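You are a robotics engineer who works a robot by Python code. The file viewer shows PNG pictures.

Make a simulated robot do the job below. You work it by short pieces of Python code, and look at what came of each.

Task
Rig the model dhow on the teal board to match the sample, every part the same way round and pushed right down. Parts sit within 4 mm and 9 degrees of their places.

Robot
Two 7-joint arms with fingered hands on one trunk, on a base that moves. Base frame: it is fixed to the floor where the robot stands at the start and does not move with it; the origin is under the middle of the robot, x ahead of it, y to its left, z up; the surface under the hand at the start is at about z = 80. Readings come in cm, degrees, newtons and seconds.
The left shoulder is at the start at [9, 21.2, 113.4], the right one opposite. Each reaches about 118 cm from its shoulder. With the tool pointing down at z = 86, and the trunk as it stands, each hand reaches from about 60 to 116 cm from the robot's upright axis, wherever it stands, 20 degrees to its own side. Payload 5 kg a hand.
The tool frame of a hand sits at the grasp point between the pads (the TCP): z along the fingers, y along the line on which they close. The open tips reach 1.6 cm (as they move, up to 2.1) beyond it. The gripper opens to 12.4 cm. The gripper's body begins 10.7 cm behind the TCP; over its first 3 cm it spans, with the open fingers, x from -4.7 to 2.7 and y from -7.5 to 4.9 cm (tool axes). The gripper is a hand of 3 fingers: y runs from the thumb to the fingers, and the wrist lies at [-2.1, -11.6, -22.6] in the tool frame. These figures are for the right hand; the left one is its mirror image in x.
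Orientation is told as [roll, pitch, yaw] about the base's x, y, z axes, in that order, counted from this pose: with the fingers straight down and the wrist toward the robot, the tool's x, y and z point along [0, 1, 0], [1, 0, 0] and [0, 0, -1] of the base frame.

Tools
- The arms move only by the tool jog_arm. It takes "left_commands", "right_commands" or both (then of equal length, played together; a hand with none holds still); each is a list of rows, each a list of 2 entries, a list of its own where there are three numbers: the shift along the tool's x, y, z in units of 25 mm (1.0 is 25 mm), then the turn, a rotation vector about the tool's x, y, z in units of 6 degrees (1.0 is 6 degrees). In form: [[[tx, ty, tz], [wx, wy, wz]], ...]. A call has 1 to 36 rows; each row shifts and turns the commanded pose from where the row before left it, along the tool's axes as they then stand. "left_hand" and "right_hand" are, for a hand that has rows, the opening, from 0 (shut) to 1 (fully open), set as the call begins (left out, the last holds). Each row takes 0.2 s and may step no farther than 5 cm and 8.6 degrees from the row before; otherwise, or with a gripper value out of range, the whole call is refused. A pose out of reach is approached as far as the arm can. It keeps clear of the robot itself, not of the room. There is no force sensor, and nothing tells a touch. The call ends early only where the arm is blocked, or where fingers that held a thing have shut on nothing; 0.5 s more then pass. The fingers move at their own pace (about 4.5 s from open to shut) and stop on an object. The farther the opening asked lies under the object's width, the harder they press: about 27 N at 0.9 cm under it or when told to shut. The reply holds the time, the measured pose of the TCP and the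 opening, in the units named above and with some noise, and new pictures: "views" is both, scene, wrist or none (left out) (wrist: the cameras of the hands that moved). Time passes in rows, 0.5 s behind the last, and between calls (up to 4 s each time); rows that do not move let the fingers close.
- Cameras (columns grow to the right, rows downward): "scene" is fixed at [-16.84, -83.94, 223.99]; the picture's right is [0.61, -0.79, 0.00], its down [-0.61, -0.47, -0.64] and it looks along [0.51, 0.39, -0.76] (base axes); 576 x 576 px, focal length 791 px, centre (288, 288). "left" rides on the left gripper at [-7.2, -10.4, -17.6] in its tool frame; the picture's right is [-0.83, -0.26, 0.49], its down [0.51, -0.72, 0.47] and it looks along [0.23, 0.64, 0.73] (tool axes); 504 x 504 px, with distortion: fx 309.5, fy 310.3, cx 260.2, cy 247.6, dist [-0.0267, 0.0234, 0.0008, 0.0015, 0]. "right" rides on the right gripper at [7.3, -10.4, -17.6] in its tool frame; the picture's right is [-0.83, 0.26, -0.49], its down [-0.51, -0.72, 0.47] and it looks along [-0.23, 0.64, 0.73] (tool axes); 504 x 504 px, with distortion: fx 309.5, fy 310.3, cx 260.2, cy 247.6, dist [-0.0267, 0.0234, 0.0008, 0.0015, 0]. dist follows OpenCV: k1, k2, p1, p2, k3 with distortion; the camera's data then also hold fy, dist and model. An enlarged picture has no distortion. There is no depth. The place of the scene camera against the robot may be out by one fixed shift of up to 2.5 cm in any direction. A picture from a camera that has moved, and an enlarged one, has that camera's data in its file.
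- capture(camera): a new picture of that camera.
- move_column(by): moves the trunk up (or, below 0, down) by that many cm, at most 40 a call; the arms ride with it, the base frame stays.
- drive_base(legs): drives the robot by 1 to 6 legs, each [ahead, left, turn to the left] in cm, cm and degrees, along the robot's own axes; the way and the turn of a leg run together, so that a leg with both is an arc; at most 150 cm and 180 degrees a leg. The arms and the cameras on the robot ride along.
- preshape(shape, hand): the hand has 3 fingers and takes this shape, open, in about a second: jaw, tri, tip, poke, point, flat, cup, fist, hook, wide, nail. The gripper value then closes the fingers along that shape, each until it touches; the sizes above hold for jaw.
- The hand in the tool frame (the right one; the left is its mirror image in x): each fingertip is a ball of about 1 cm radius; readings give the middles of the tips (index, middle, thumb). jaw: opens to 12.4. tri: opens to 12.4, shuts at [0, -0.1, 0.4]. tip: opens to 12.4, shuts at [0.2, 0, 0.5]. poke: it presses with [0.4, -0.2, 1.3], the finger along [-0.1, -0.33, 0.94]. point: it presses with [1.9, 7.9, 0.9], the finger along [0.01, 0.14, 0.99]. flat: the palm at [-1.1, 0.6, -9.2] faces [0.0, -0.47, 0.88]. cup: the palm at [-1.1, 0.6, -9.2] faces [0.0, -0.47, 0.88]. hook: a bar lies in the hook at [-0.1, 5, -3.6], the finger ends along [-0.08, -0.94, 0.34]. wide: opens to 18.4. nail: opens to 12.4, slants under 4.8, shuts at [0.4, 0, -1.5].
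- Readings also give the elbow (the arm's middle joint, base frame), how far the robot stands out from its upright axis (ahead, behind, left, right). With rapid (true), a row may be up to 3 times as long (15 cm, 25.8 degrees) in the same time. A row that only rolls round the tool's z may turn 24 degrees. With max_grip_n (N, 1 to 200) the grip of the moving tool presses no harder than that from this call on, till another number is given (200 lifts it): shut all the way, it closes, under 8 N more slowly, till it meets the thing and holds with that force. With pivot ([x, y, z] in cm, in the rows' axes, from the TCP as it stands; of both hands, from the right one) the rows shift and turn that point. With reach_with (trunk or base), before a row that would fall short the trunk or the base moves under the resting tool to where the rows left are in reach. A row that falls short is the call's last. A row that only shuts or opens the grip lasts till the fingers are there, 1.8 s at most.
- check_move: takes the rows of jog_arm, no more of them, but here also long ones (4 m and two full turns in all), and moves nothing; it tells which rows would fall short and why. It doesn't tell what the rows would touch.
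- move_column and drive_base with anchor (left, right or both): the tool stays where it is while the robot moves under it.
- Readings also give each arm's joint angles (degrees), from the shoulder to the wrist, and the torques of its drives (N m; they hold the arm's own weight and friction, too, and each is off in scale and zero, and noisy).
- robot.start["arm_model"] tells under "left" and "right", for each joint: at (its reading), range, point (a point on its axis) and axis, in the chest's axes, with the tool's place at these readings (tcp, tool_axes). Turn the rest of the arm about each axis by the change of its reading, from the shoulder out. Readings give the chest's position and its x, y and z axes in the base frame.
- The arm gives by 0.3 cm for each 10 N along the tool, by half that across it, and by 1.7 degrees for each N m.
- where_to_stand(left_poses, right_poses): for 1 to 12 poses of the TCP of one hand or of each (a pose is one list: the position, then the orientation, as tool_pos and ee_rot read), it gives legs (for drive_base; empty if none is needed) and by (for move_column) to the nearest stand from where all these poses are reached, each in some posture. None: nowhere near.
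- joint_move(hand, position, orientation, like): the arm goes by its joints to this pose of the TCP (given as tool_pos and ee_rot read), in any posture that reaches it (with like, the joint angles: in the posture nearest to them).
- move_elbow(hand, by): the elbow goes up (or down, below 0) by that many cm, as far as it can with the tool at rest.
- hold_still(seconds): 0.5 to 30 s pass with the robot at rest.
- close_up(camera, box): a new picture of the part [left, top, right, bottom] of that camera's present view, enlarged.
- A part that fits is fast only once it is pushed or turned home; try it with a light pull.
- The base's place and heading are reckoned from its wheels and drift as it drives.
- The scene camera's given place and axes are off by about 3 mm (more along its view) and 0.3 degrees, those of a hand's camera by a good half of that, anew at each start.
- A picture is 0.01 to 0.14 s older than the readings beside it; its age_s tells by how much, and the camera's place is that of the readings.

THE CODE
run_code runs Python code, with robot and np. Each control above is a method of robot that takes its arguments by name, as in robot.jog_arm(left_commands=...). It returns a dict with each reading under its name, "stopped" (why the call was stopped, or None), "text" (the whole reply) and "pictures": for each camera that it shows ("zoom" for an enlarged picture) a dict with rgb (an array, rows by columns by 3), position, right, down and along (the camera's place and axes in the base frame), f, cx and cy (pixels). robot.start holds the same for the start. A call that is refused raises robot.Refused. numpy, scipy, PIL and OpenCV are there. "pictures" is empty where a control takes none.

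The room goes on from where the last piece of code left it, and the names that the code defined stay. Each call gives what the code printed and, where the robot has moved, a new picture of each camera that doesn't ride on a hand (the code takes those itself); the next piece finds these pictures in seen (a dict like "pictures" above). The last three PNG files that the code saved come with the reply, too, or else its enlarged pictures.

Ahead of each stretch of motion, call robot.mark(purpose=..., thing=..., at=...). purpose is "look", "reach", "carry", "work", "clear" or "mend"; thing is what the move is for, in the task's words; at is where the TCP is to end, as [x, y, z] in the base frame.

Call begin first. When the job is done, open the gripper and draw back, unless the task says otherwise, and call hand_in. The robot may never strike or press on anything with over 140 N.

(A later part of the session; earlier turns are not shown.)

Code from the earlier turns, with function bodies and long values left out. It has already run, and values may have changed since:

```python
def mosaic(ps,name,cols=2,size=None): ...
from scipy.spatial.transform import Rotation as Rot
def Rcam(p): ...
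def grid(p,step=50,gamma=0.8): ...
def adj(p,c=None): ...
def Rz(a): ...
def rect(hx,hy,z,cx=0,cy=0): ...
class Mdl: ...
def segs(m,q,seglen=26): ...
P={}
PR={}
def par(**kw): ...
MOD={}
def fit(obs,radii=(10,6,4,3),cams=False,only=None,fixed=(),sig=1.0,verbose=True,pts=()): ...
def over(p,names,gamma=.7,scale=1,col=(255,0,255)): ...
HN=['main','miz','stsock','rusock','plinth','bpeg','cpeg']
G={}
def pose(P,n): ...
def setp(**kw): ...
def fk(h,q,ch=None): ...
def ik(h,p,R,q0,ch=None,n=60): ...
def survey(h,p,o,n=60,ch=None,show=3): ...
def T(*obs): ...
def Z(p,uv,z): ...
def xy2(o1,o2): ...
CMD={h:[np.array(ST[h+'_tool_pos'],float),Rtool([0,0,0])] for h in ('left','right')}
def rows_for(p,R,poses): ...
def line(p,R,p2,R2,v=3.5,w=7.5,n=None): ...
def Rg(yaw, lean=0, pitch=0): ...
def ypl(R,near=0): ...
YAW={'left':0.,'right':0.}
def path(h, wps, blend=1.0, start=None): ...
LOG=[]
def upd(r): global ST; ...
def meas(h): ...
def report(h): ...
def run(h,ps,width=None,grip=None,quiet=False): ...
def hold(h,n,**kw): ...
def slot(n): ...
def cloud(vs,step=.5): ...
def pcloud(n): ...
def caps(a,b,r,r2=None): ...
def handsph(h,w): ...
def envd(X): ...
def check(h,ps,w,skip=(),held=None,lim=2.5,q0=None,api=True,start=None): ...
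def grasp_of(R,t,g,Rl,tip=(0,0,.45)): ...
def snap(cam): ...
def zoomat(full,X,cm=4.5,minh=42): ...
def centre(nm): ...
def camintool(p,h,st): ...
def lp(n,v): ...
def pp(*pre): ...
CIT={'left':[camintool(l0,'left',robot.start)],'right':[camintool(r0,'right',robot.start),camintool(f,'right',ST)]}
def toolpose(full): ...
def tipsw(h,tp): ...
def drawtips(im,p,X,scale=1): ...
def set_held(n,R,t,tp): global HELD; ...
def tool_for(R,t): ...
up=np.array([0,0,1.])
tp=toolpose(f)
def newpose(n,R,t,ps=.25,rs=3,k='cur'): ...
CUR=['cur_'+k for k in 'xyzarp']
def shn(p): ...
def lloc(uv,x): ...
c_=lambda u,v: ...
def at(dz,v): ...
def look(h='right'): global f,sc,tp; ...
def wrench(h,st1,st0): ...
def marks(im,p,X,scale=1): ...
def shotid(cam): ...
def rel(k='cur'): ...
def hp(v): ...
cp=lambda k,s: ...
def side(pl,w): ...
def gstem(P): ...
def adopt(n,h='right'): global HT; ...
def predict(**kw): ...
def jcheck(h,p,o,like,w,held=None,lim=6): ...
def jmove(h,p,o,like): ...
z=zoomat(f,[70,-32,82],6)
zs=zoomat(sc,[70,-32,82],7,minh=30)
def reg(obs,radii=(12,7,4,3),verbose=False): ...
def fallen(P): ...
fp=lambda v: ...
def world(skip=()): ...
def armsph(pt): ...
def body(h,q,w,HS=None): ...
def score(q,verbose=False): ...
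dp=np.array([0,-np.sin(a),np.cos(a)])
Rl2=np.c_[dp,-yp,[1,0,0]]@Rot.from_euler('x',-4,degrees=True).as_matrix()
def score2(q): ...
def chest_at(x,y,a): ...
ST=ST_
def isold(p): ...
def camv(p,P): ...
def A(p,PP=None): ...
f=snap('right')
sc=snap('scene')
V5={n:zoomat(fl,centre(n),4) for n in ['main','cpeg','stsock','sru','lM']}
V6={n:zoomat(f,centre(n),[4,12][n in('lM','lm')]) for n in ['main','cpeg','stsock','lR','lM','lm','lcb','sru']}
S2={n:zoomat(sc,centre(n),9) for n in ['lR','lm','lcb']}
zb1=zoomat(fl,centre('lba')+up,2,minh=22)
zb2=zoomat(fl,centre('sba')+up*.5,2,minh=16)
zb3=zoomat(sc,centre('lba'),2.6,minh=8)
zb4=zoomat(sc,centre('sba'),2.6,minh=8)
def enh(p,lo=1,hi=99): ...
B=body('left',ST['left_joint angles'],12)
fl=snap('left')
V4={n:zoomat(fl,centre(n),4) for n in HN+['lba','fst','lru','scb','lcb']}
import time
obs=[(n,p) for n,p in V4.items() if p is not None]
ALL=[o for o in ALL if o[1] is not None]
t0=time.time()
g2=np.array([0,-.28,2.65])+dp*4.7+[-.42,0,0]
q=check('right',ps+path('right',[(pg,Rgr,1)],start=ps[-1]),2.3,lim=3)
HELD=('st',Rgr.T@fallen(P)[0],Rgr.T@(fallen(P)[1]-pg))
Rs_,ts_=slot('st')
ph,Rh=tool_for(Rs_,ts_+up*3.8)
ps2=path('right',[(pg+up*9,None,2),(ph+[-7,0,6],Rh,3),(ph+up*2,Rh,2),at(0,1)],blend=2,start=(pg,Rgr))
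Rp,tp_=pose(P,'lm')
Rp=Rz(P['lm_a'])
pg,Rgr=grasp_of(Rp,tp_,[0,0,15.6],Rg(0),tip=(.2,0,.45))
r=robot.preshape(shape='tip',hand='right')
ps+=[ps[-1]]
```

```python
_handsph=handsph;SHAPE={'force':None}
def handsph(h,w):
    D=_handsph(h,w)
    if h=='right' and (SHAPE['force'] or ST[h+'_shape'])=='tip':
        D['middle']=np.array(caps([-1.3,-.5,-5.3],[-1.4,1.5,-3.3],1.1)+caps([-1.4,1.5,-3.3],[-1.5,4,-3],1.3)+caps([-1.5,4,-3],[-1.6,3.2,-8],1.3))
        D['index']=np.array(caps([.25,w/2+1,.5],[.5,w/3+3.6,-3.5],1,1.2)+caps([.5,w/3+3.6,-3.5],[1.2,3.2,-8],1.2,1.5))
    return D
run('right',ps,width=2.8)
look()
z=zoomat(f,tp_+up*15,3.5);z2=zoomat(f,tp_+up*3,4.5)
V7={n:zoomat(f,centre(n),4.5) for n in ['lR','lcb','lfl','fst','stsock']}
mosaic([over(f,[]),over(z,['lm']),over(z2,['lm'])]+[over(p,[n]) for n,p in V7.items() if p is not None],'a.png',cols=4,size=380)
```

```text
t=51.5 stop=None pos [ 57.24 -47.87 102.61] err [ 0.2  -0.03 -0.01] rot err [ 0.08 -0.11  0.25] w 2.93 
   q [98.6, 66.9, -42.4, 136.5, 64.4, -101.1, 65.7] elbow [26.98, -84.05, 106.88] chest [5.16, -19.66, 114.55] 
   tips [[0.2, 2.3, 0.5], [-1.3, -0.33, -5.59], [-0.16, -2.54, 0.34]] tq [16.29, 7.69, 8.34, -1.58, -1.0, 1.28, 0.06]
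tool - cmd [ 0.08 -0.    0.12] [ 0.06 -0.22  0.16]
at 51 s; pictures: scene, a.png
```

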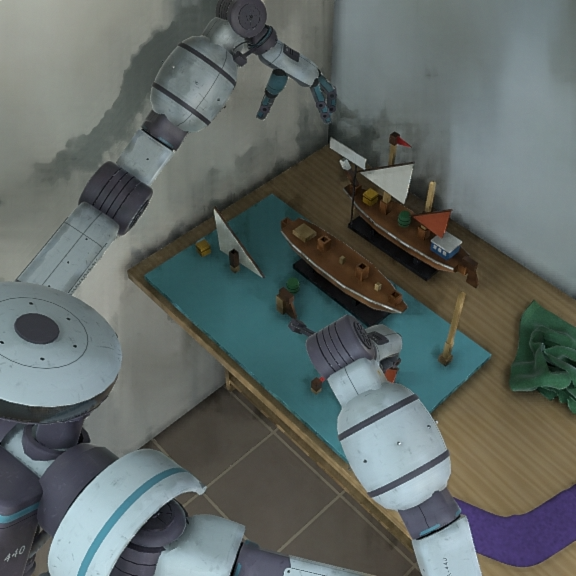

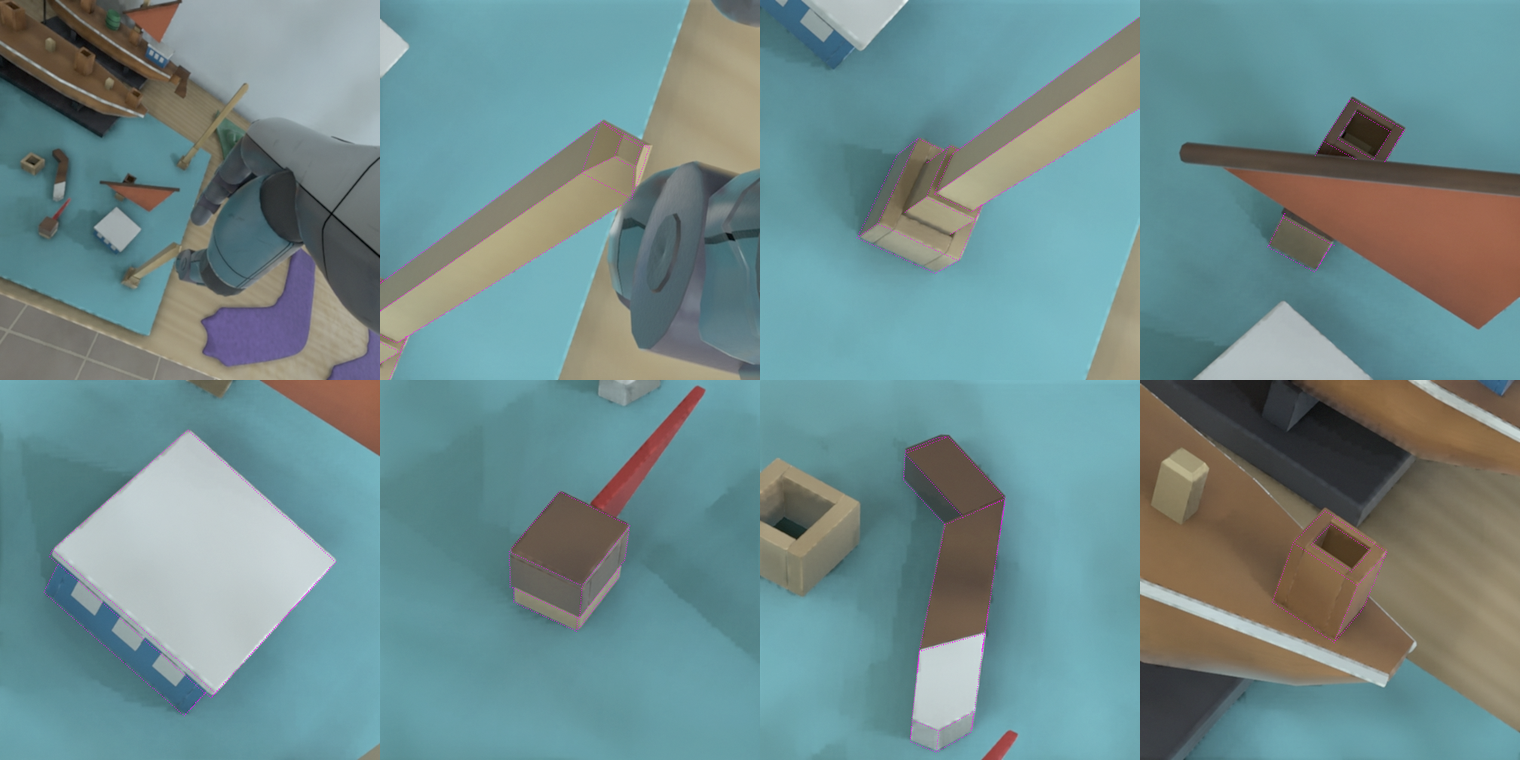

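```python
obs=[('lm',z),('lm',z2)]+[(n,p) for n,p in V7.items() if p is not None];reg(obs);ALL+=obs
def truetool(full):
    h=full['cam'];q=adj(full,np.array([P[k] for k in shn(full)]));t=np.mean([c[0] for c in CIT[h]],0);M=Rot.from_matrix([c[1] for c in CIT[h]]).mean().as_matrix()
    R=Rcam(q).T@M;p=q['position']-R@t;print('true - cmd',p-CMD[h][0],np.degrees(Rot.from_matrix(R@CMD[h][1].T).as_rotvec()));return p,R
tt=truetool(f)
def pinch(u): 
    u=np.array(u,float)/np.linalg.norm(u);return Rot.align_vectors([[0,1,0]],[u])[0].as_matrix()
PT=pinch([.08,1,.05]);TIP=(.12,-.1,.45)
pg,Rgr=grasp_of(Rp,tp_,[0,0,15.7],Rg(0)@PT,tip=TIP);pg=pg-.5*(tt[0]-CMD['right'][0]);print(pg,ypl(Rgr))
run('right',path('right',[(pg,Rgr,1.6)],blend=1.5),width=2.0)
hold('right',2,width=0,grip=9)
look();z=zoomat(f,tp_+up*15,3.5);z2=zoomat(f,tp_+up*3,4.5)
X=tipsw('right',tp);print((X-tp_)@Rp)
mosaic([drawtips(over(z,['lm'],scale=1.5),z,X,1.5),over(z2,['lm'],scale=1.5)],'a.png')
```

```text
shot [-0.04  0.02  0.08  0.07  0.02 -0.06]
true - cmd [0.08 0.   0.02] [ 0.1  -0.18  0.09]
[ 57.08 -47.78  97.71] [-14.02  -0.11  -2.85]
t=52.7 stop=None pos [ 57.27 -47.66  97.83] err [0.19 0.12 0.12] rot err [-0.    0.06  0.12] w 2.11 
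   q [93.0, 67.7, -45.1, 139.8, 55.0, -99.4, 72.1] elbow [25.49, -84.18, 105.05] chest [5.17, -19.65, 114.55] 
   tips [[0.2, 1.93, 0.43], [-1.26, -0.45, -5.75], [-0.04, -2.11, 0.25]] tq [15.56, 9.54, 8.45, 0.1, -1.12, 1.15, 0.0]
t=54.4 stop=None pos [ 57.29 -47.66  97.87] err [0.21 0.12 0.16] rot err [-0.    0.06  0.12] w 0.53 
   q [93.1, 67.7, -45.1, 139.8, 55.0, -99.4, 72.0] elbow [25.49, -84.18, 105.05] chest [5.16, -19.65, 114.56] 
   tips [[0.38, 1.21, 0.44], [-1.3, -0.37, -6.62], [0.02, -1.31, 0.28]] tq [15.32, 9.97, 8.66, -0.08, -1.22, 0.95, -0.03]
tool - cmd [0.14 0.17 0.16] [ 0.12 -0.02  0.1 ]
[[ 1.39  0.34 15.93]
 [-0.66 -1.21 22.89]
 [-1.15  0.18 15.96]]
at 54 s; pictures: scene, a.png
```

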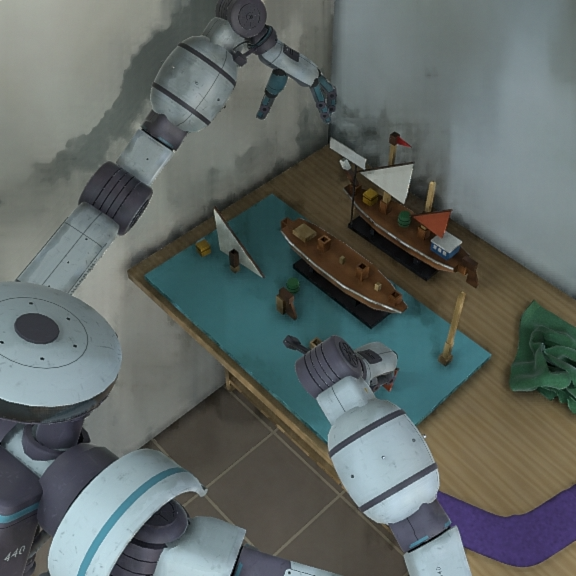

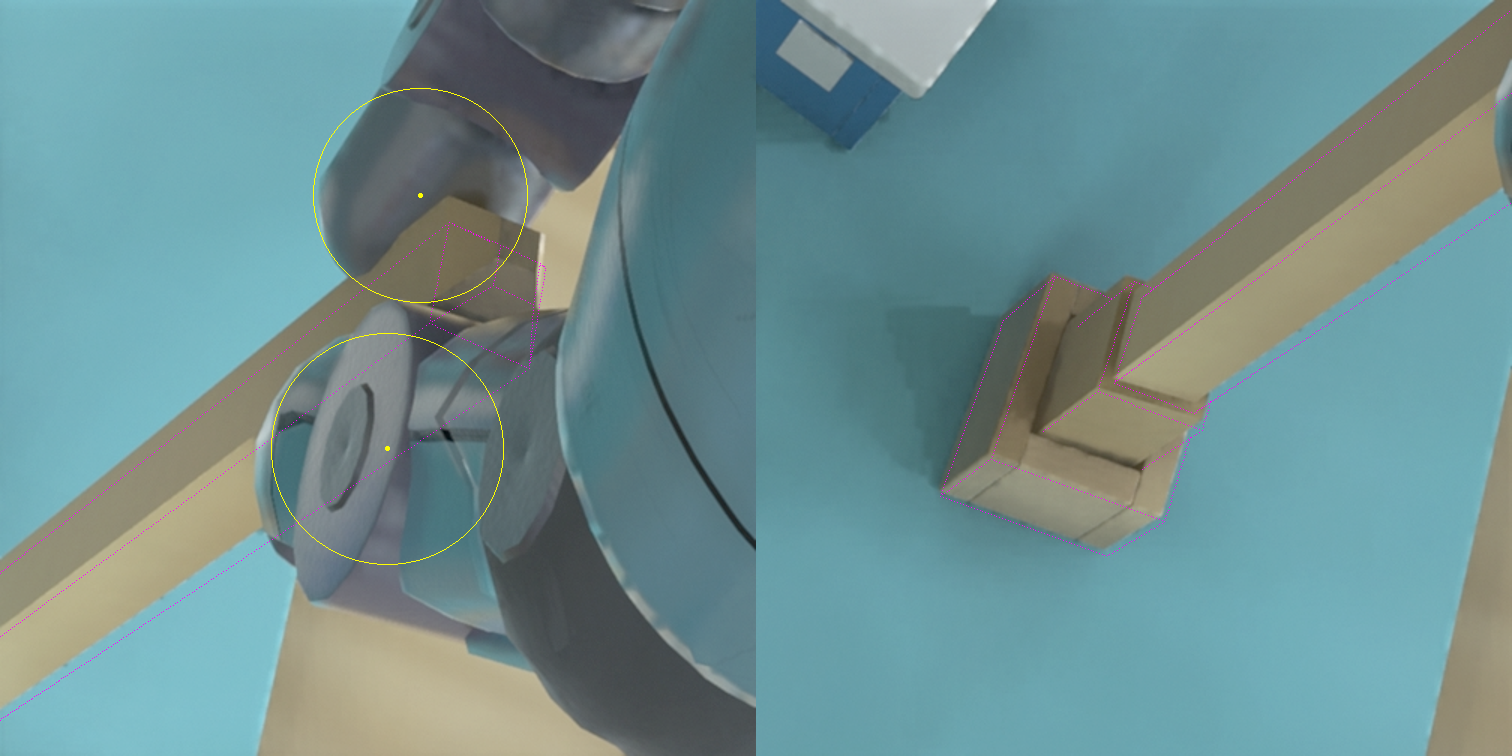

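```python
def mast(P,s,t): 
    l=P['ml'];return Mdl().prism(rect(l-.2,l-.2,0),rect(l,l,.25),rect(l,l,s)).prism(rect(P['mu'],P['mu'],s),rect(P['mu'],P['mu'],t-P['mtl']),rect(P['mt'],P['mt'],t))
def handmask(p,h='right',tp_=None,grow=1.0):
    tq=tp if tp_ is None else tp_;q=A(p);tips=np.array(ST[h+'_fingertips']);w=tips[0,1]-tips[2,1]-2
    D=handsph(h,w);v=np.vstack([D[k] for k in D if p['cam']!=h or k in('index','middle','thumb')]);B=np.c_[v[:,:3]@tq[1].T+tq[0],v[:,3]*grow]
    if p['cam']!=h: B=np.vstack([B,armsph(fk(h,ST[h+'_joint angles'])[2])])
    p['spheres']=B;return p
_segs=segs
def sphvis(q,X):
    B=q['spheres'];o=q['position'];D=X-o;L=np.linalg.norm(D,axis=1);D/=L[:,None];t=(B[:,:3]-o)@D.T
    d2=((B[:,:3]-o)**2).sum(1)[:,None]-t**2;return ~((d2<B[:,3:4]**2)&(t>0)&(t-np.sqrt(np.maximum(B[:,3:4]**2-d2,0))<L[None])).any(0)
def segs(m,q,seglen=26):
    o=_segs(m,q,seglen)
    if 'spheres' not in q or not o: return o
    E=np.array(m.E);X=np.array([E[i,0]*(1-t)+E[i,1]*t for i,t,_,_ in o]);v=sphvis(q,X);return [s for s,k in zip(o,v) if k]
def regshot(full,names,cm=4.5):
    obs=[(n,zoomat(full,centre(n),cm)) for n in names];obs=[(n,handmask(p)) for n,p in obs if p is not None];reg(obs);return obs
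regshot(f,['lR','lcb','lfl','fst','stsock']);tt=truetool(f)
newpose('m',Rp,tp_,ps=.05,rs=2);fit([('cur',handmask(z)),('cur',handmask(z2))],radii=(25,15,8,4),only=CUR)
R,t=pose(P,'cur');print((tipsw('right',tt)-t)@R)
mosaic([over(z,['cur'],scale=1.5),over(z2,['cur'],scale=1.5)],'a.png')
adopt('m');Rs_,ts_=slot('m');p0,R0_=CMD['right'];ph,Rh=tool_for(Rs_,ts_+up*4.4)
ps=path('right',[(p0+R[:,2]*3,None,.8),(p0+up*14+[2,2,0],None,3),(ph+[-6,-5,2.5],Rh,3.3),(ph+up*1.5,Rh,2),(ph,Rh,1)],blend=2);ps+=[ps[-1]]*2
check('right',ps,.6,held=HELD,lim=5)
```

```text
shot [0.04 0.09 0.08 0.03 0.03 0.01]
true - cmd [0.11 0.08 0.07] [0.14 0.03 0.11]
n 58 med 0.14 cur_a=-5.94(0.39) cur_p=0.79(0.07) cur_r=0.25(0.07) cur_x=57.05(0.01) cur_y=-47.63(0.01) cur_z=-0.03(0.04)
[[ 1.2   0.19 15.87]
 [-1.04 -1.21 22.81]
 [-1.35  0.19 15.87]]
28 rows; q end [ 123.   13.  -65.   78.   43. -102.   67.] margin 0 elbow [ 54.16 -48.24 114.54] 
 near: {('held', 'cb'): (3.03, 4), ('held', 'holders'): (0.14, 1), ('held', 'board'): (0.16, 0), ('held', 'miz'): (1.22, 27), ('cam', 'other arm'): (3.9, 23), ('held', 'hull'): (4.4, 25)}
  every row is in reach
at 54 s; pictures: scene, a.png
```

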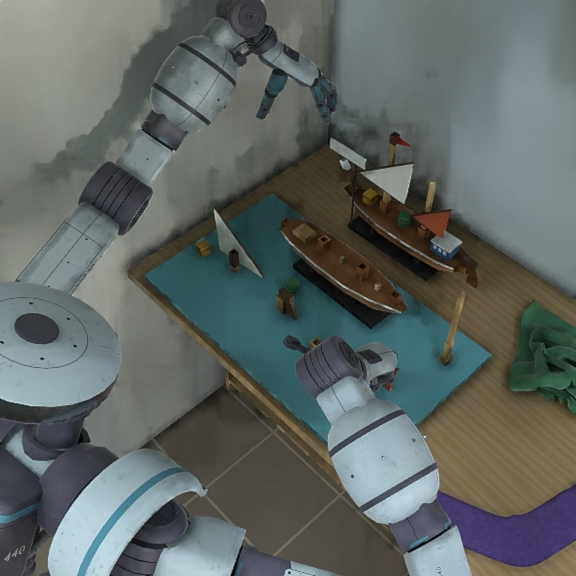

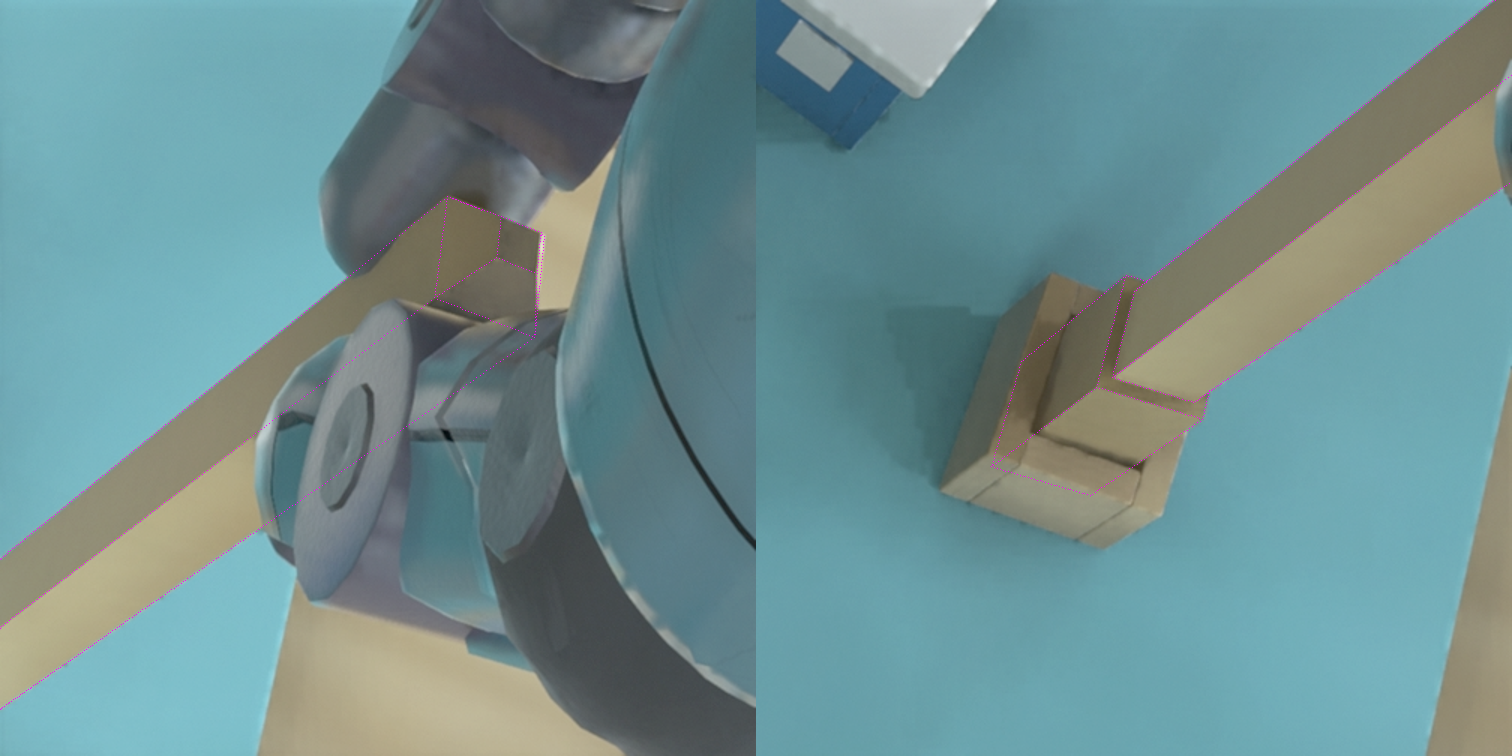

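```python
robot.mark(purpose='carry',thing='short mast',at=(ph-up*4.4).tolist())
run('right',ps)
def look2(rn,ln):
    global fl,tt
    look();fl=snap('left')
    if rn: regshot(f,rn);tt=truetool(f)
    for i in range(6): P[f"{fl['shot']}_{i}"]=P[f"{V4['main']['shot']}_{i}"]
    if ln: regshot(fl,ln)
def views(X,cm=4.5,cams='rls'):
    out=[]
    for c in cams:
        p=zoomat(dict(r=f,l=fl,s=sc)[c],X,cm,minh=42 if c!='s' else 30)
        if p is not None: out.append(handmask(p))
    return out
look2(['plinth','bpeg','main','cpeg'],['plinth','rusock'])
predict();rel()
vs=views(ts_+up*5)+views(ts_+up*15)
mosaic([over(p,['cur','miz'],gamma=.6) for p in vs],'a.png',cols=3,size=504)
```

```text
t=60.2 stop=None pos [ 88.75 -15.45 110.38] err [0.19 0.01 0.03] rot err [-0.07  0.   -0.05] w 0.53 
   q [131.2, 15.1, -77.7, 77.3, 53.7, -95.8, 73.2] elbow [53.25, -49.91, 120.38] chest [5.16, -19.64, 114.57] 
   tips [[0.38, 1.21, 0.44], [-1.32, -0.3, -7.06], [0.07, -1.36, 0.3]] tq [32.84, -0.9, 9.85, 0.17, -1.2, 1.09, 0.04]
tool - cmd [0.2  0.15 0.09] [ 0.01 -0.04 -0.07]
shot [ 0.17 -0.   -0.16 -0.01 -0.03  0.05]
true - cmd [0.1  0.06 0.29] [-0.04 -0.03 -0.04]
shot [-0.04  0.04  0.04 -0.02  0.04 -0.04]
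in slot frame [ 0.01 -0.05  4.63] rot [-0.16 -0.08 -0.16]
at 60 s; pictures: scene, a.png
```

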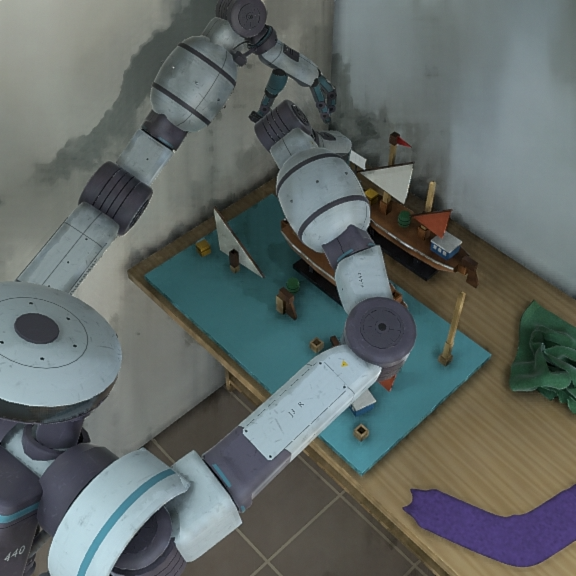

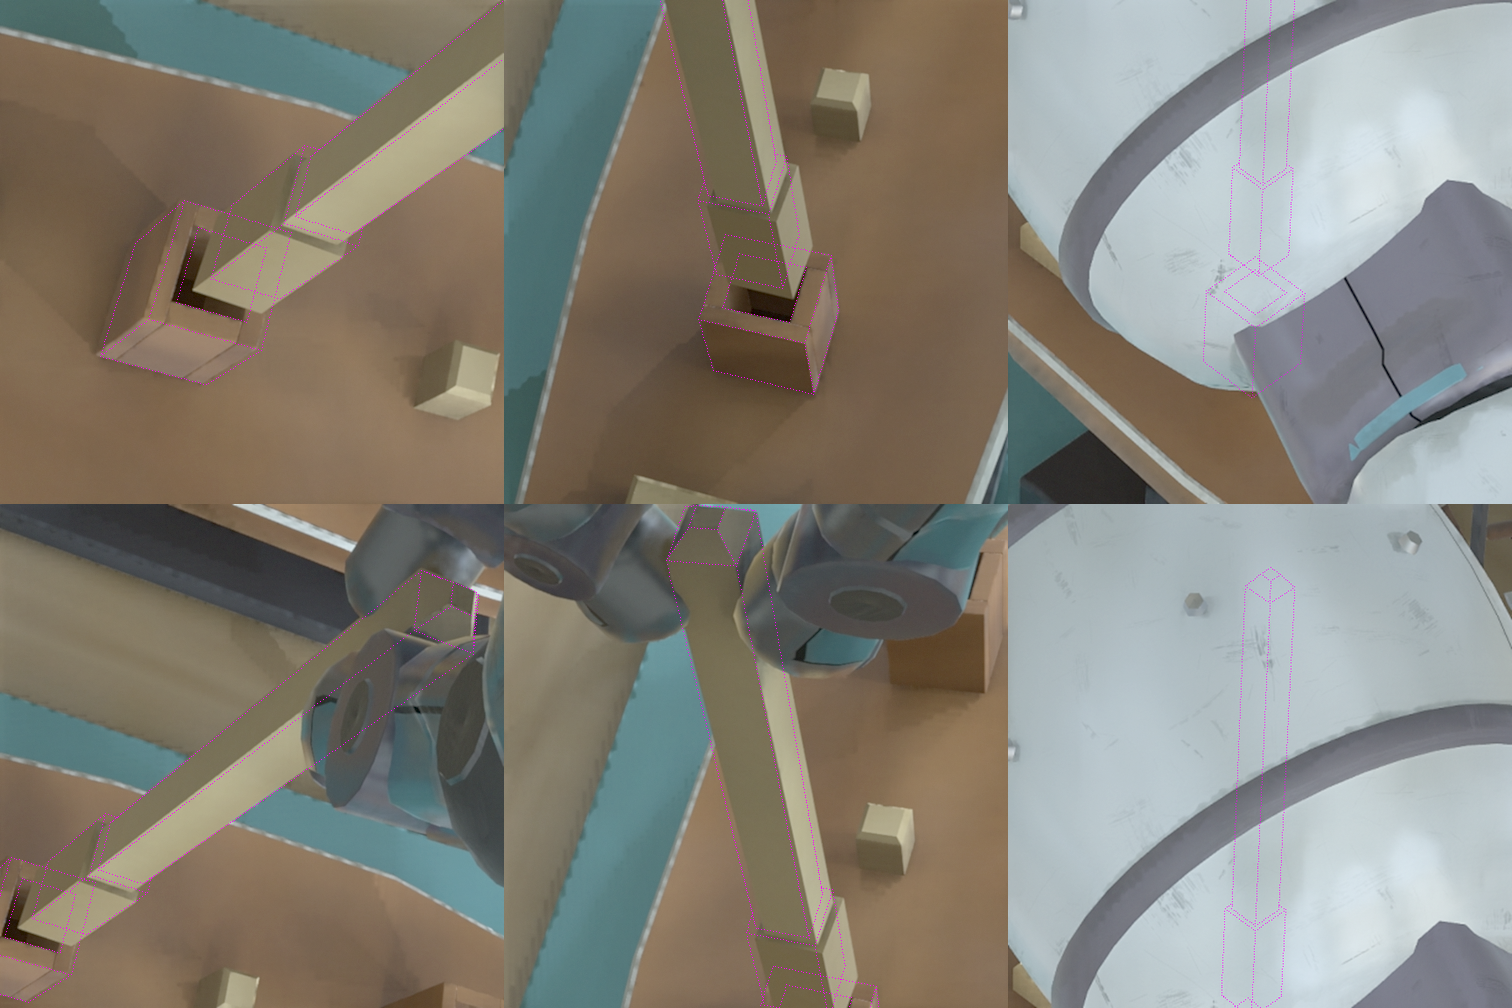

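```python
def fitcur(vs,radii=(12,7,4,3),extra=()):
    fit([('cur',p) for p in vs],radii=radii,only=CUR+list(extra),verbose=True);rel()
vs=[p for p in vs if p['cam']!='scene'];fitcur(vs)
adopt('m')
ps=path('right',[at(3.6,.6),at(2.6,.35)],blend=1);ps+=[ps[-1]]
run('right',ps)
look2(['plinth','bpeg','main','cpeg'],['plinth','rusock']);predict();rel()
vs=views(ts_+up*5,cams='rl')+views(ts_+up*13,cams='rl')
MOD['cur']=lambda P:G['m'](P).tf(*pose(P,'cur')).occ(MOD['miz'](P).V[0])
fitcur(vs)
mosaic([over(p,['cur','miz'],gamma=.6) for p in vs],'a.png',cols=2,size=504)
```

```text
n 151 med 0.28 cur_a=-12.43(0.25) cur_p=0.68(0.02) cur_r=0.43(0.04) cur_x=88.49(0.00) cur_y=-15.15(0.01) cur_z=12.96(0.02)
in slot frame [-0.3   0.19  4.76] rot [ 0.3   0.75 -3.05]
t=62.2 stop=None pos [ 88.89 -15.74 108.33] err [ 0.25 -0.16  0.14] rot err [-0.04  0.08 -0.11] w 0.57 
   q [129.4, 16.4, -77.9, 79.2, 52.6, -93.3, 71.7] elbow [53.5, -51.12, 119.0] chest [5.14, -19.65, 114.57] 
   tips [[0.38, 1.21, 0.44], [-1.32, -0.3, -7.06], [0.2, -1.29, 0.41]] tq [31.77, -0.82, 9.02, 0.67, -0.97, 0.7, -0.04]
tool - cmd [ 0.33 -0.1   0.18] [ 0.17  0.03 -0.13]
shot [0.02 0.1  0.01 0.06 0.02 0.05]
true - cmd [ 0.23 -0.16  0.12] [ 0.16  0.11 -0.12]
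shot [-0.04  0.04  0.02 -0.02  0.04 -0.04]
in slot frame [ 0.12 -0.14  2.43] rot [ 0.18  0.18 -0.07]
n 115 med 0.19 cur_a=-9.61(0.27) cur_p=0.31(0.05) cur_r=-0.29(0.08) cur_x=88.83(0.01) cur_y=-15.61(0.01) cur_z=11.02(0.02)
in slot frame [ 0.11 -0.21  2.82] rot [-0.34  0.26 -0.23]
at 62 s; pictures: scene, a.png
```

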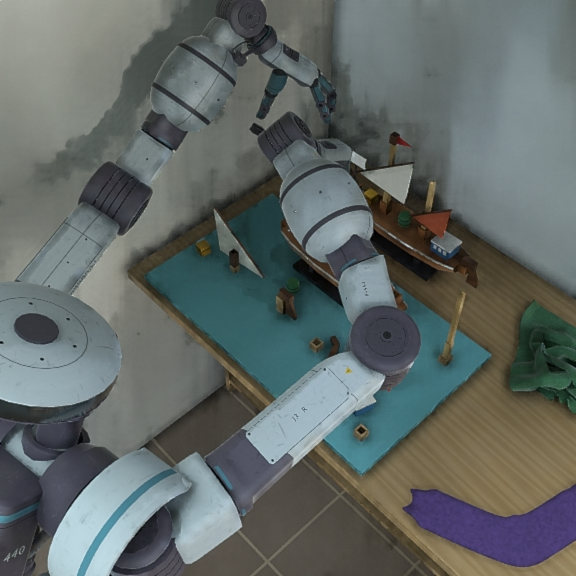

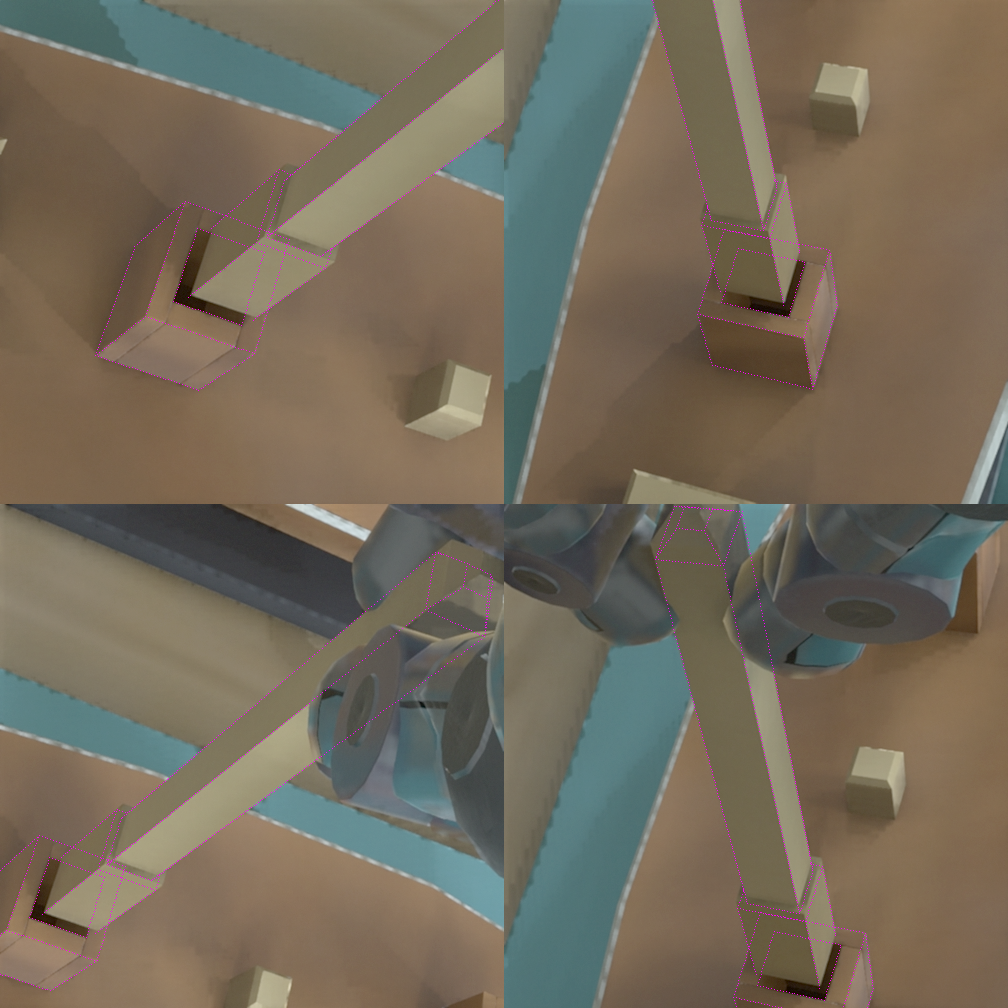

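```python
par(mc=(.25,.1),mch=(.45,.2))
def mast(P,s,t): 
    l=P['ml'];return Mdl().prism(rect(l-P['mc'],l-P['mc'],0),rect(l,l,P['mch']),rect(l,l,s)).prism(rect(P['mu'],P['mu'],s),rect(P['mu'],P['mu'],t-P['mtl']),rect(P['mt'],P['mt'],t))
vs+=views(ts_+up*19,cams='rl');fitcur(vs,extra=['mch'])
adopt('m');zc=(pose(P,'cur')[1]-ts_)[2]
ps=path('right',[at(zc+.05,.2)],blend=.5);ps+=[ps[-1]]
run('right',ps)
look2(['plinth','bpeg','main','cpeg'],['plinth','rusock']);predict();rel()
vs=views(ts_+up*5,cams='rl')+views(ts_+up*17,cams='rl')
MOD['cur']=lambda P:G['m'](P).tf(*pose(P,'cur')).occ(MOD['miz'](P).V[0])
fitcur(vs)
mosaic([over(p,['cur','miz'],gamma=.6) for p in vs],'a.png',cols=2,size=504)
```

```text
n 212 med 0.09 cur_a=-9.55(0.21) cur_p=0.42(0.02) cur_r=-0.12(0.03) cur_x=88.82(0.00) cur_y=-15.59(0.01) cur_z=11.43(0.01) mch=0.16(0.02)
in slot frame [ 0.1  -0.19  3.23] rot [-0.18  0.4  -0.17]
t=63.0 stop=None pos [ 88.57 -15.46 108.48] err [ 0.1  -0.05  0.24] rot err [-0.02 -0.16 -0.26] w 0.57 
   q [129.8, 16.6, -78.7, 80.2, 52.5, -93.0, 72.7] elbow [53.28, -51.19, 119.11] chest [5.12, -19.65, 114.61] 
   tips [[0.38, 1.21, 0.44], [-1.32, -0.3, -7.06], [0.2, -1.29, 0.41]] tq [32.79, -0.83, 10.04, 0.29, -1.2, 0.95, 0.04]
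tool - cmd [0.19 0.07 0.14] [-0.1  -0.18 -0.25]
shot [ 0.12  0.12  0.06  0.05 -0.02 -0.  ]
true - cmd [ 0.12 -0.1   0.09] [-0.11 -0.14 -0.29]
shot [-0.03  0.03  0.02 -0.02  0.03 -0.04]
in slot frame [-0.03 -0.01  3.25] rot [-0.23 -0.3  -0.17]
n 146 med 0.14 cur_a=-9.67(0.26) cur_p=-0.14(0.02) cur_r=-0.26(0.03) cur_x=88.68(0.00) cur_y=-15.38(0.01) cur_z=11.46(0.01)
in slot frame [-0.08 -0.01  3.26] rot [-0.24 -0.18 -0.29]
at 63 s; pictures: scene, a.png
```

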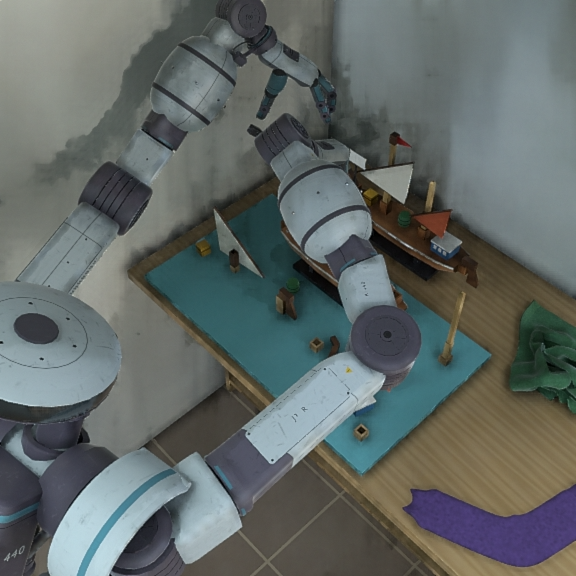

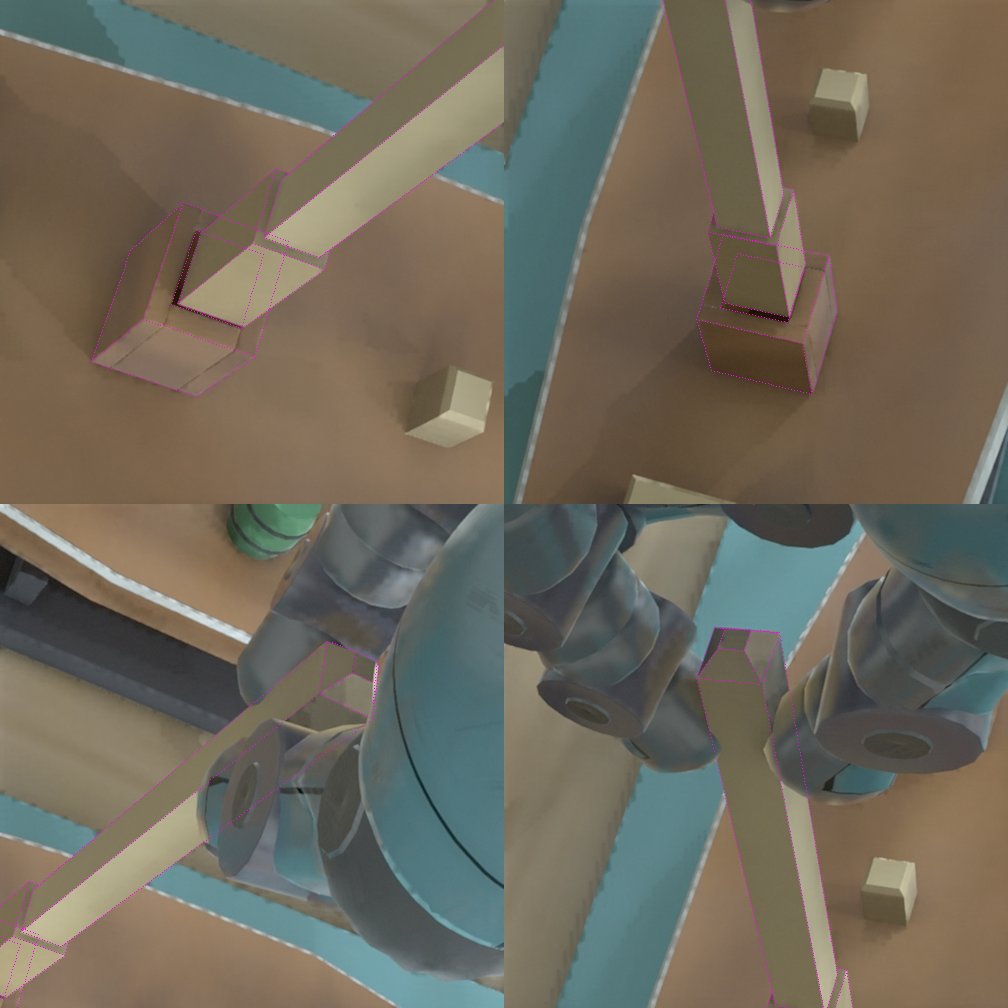

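```python
setp(mc=.15,mch=.16)
def step(n,sockn,wps,rn,ln,pts_,cams='rl',radii=(12,7,4,3),blend=.5,cm=4.5,**kw):
    global vs
    adopt(n);ps=path('right',[at(*w) for w in wps],blend=blend);ps+=[ps[-1]]
    run('right',ps,**kw);seeit(n,sockn,rn,ln,pts_,cams,radii,cm)
def seeit(n,sockn,rn,ln,pts_,cams='rl',radii=(12,7,4,3),cm=4.5):
    global vs
    look2(rn,ln);predict(ps=.5);print('expected',end=' ');rel();R,t=pose(P,'cur')
    vs=sum([views(R@np.array(x,float)+t,cm,cams=cams) for x in pts_],[])
    occ=MOD[sockn](P).V if sockn else []
    def f_(P):
        m=G[n](P).tf(*pose(P,'cur'));m.V=m.V+occ;return m
    MOD['cur']=f_;fitcur(vs,radii)
    mosaic([over(p,['cur']+([sockn] if sockn else []),gamma=.6) for p in vs],'a.png',cols=len(cams) if len(cams)>1 else 2,size=[756,756,756 if len(pts_)==1 else 504,504][len(cams)])
RN=['plinth','bpeg','main','cpeg'];LNn=['plinth','rusock']
robot.mark(purpose='work',thing='short mast',at=(CMD['right'][0]-up*3.3).tolist())
step('m','miz',[(3.15,.15),(2.55,.3)],RN,LNn,[[0,0,2.5],[0,0,15]],radii=(20,12,6,3))
```

```text
t=64.2 stop=None pos [ 88.64 -15.59 107.74] err [ 0.06 -0.11  0.21] rot err [ 0.04  0.14 -0.13] w 0.46 
   q [129.1, 16.9, -78.5, 80.4, 52.5, -92.4, 72.4] elbow [53.18, -51.33, 118.64] chest [5.15, -19.66, 114.61] 
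   tips [[0.28, 1.23, 0.51], [-1.32, -0.3, -7.06], [0.12, -1.41, 0.4]] tq [33.22, -0.85, 10.4, 0.25, -1.16, 1.13, -0.07]
tool - cmd [0.13 0.   0.15] [0.12 0.13 0.01]
shot [ 0.09  0.06  0.04  0.04 -0.04 -0.04]
true - cmd [ 0.09 -0.12  0.13] [ 0.12  0.13 -0.06]
shot [-0.04  0.05  0.03 -0.01  0.04 -0.04]
expected in slot frame [-0.1   0.03  2.58] rot [0.18 0.31 0.23]
n 115 med 0.12 cur_a=-9.94(0.29) cur_p=-0.44(0.03) cur_r=0.00(0.04) cur_x=88.77(0.01) cur_y=-15.40(0.01) cur_z=10.74(0.01)
in slot frame [ 0.02 -0.02  2.54] rot [ 0.08 -0.44 -0.56]
at 64 s; pictures: scene, a.png
```

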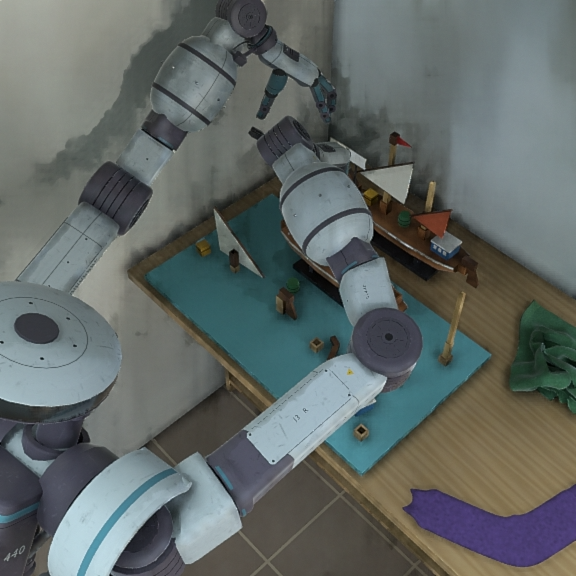

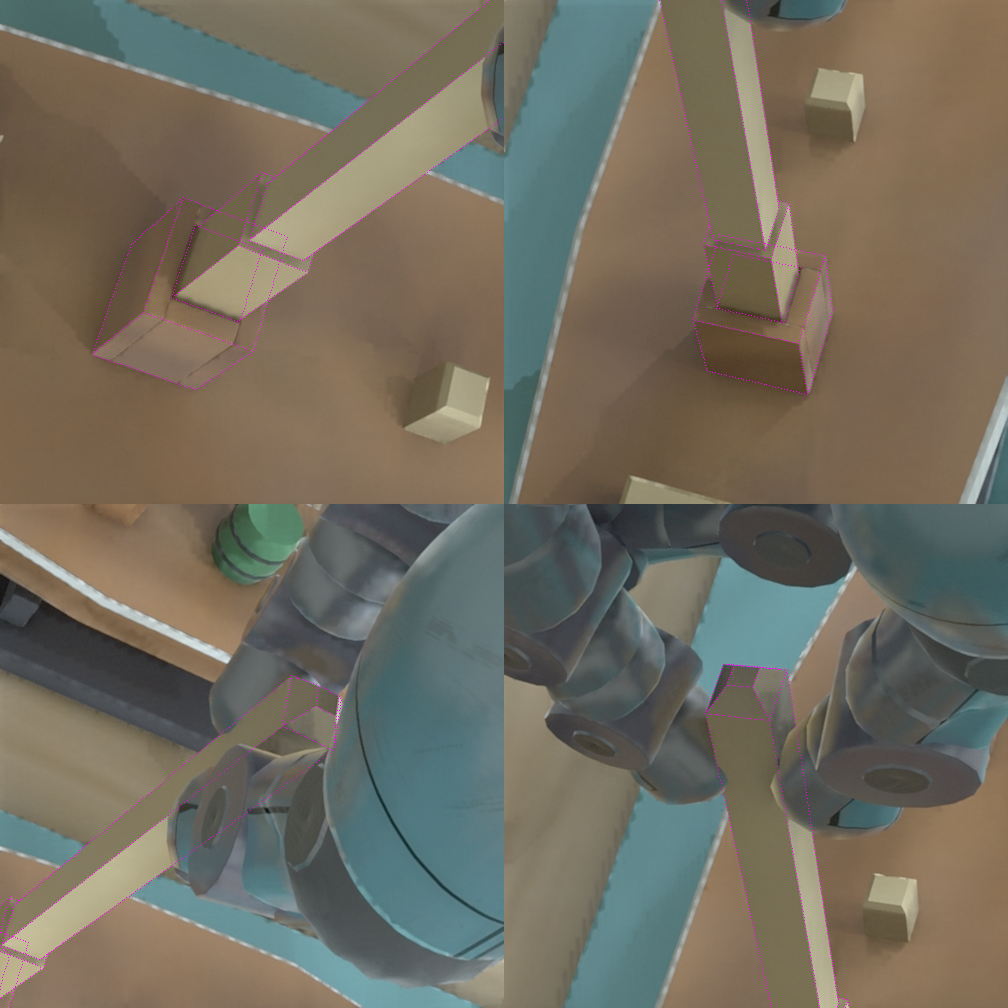

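```python
i0=len(LOG)-1
step('m','miz',[(.2,.7),(-.6,.3)],RN,LNn,[[0,0,3.5],[0,0,16]],radii=(25,12,6,3),grip=18,width=0)
print('F',wrench('right',LOG[-1],LOG[i0]))
```

```text
t=65.8 stop=None pos [ 88.81 -15.31 105.1 ] err [0.12 0.15 0.71] rot err [ 0.19 -0.55  0.02] w 0.45 
   q [127.0, 17.2, -78.8, 81.0, 50.9, -91.0, 72.8] elbow [53.31, -51.68, 116.65] chest [5.02, -19.7, 114.45] 
   tips [[0.3, 1.19, 0.48], [-1.32, -0.3, -7.06], [0.07, -1.28, 0.3]] tq [27.61, -1.01, 6.45, -0.46, -0.39, 0.14, -0.19]
tool - cmd [0.15 0.13 0.63] [ 0.35 -0.52 -0.04]
shot [ 0.17 -0.1  -0.18 -0.   -0.11 -0.01]
true - cmd [0.12 0.06 0.91] [ 0.28 -0.56 -0.1 ]
shot [-0.    0.07 -0.02 -0.01 -0.02 -0.1 ]
expected in slot frame [0.17 0.25 0.18] rot [ 0.28 -0.65 -0.05]
n 95 med 0.24 cur_a=-8.43(0.37) cur_p=0.72(0.04) cur_r=0.06(0.06) cur_x=88.70(0.01) cur_y=-15.28(0.01) cur_z=8.38(0.02)
in slot frame [-0.07  0.09  0.18] rot [-0.06  0.72  0.95]
F [1.04 1.28 6.96]
at 66 s; pictures: scene, a.png
```

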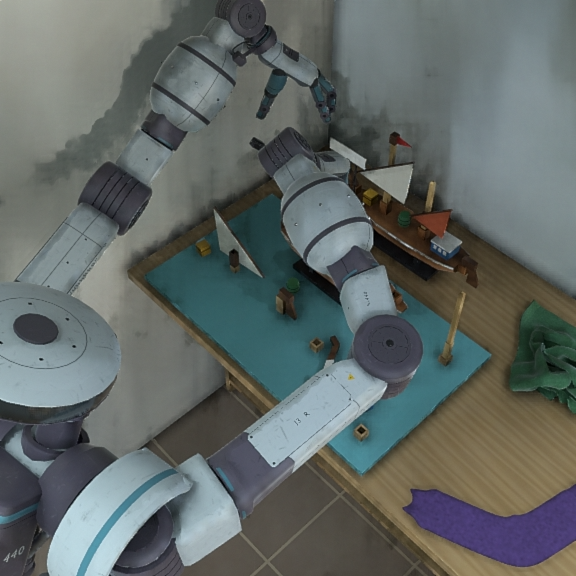

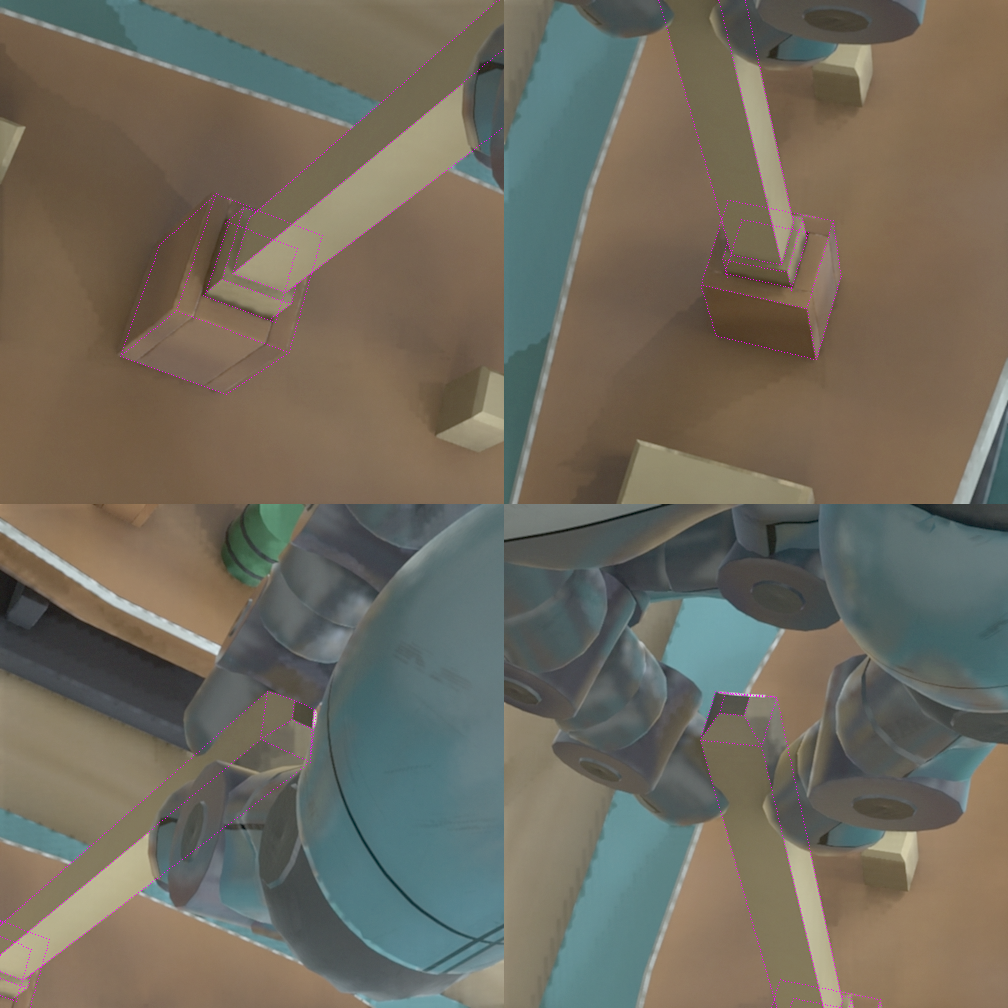

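```python
MOD['mizo']=lambda P:(lambda m:(setattr(m,'V',m.V+G['m'](P).tf(*slot('m')).V),m)[1])(MOD['miz'](P))
o1=regshot(f,RN+['mizo','lba','scr']);o2=regshot(fl,LNn+['mizo','scb'])
for z0 in (0,.3):
    newpose('m',Rs_,ts_+up*z0,ps=.3);occ=MOD['miz'](P).V
    MOD['cur']=lambda P:G['m'](P).tf(*pose(P,'cur')).occ(occ[0]);fitcur(vs,(10,6,3,2))
v2=[zoomat(c,ts_+up*3.5,1.8,minh=14) for c in (f,fl)]
MOD['tgt']=lambda P:G[HELD[0]](P).tf(Rs_,ts_)
mosaic([over(p,[MOD['tgt'](P)+MOD['miz'](P)],gamma=.6,scale=1.5) for p in v2],'a.png')
```

```text
shot [ 0.19 -0.02  0.08  0.07 -0.08  0.03]
shot [-0.01  0.04 -0.    0.03 -0.04 -0.13]
n 93 med 0.12 cur_a=-8.43(0.36) cur_p=0.73(0.04) cur_r=0.03(0.05) cur_x=88.73(0.01) cur_y=-15.40(0.01) cur_z=8.22(0.02)
in slot frame [-0.03 -0.02  0.02] rot [-0.08  0.72  0.95]
n 93 med 0.12 cur_a=-8.43(0.36) cur_p=0.73(0.04) cur_r=0.03(0.05) cur_x=88.73(0.01) cur_y=-15.40(0.01) cur_z=8.22(0.02)
in slot frame [-0.03 -0.02  0.02] rot [-0.09  0.72  0.95]
at 66 s; pictures: a.png
```

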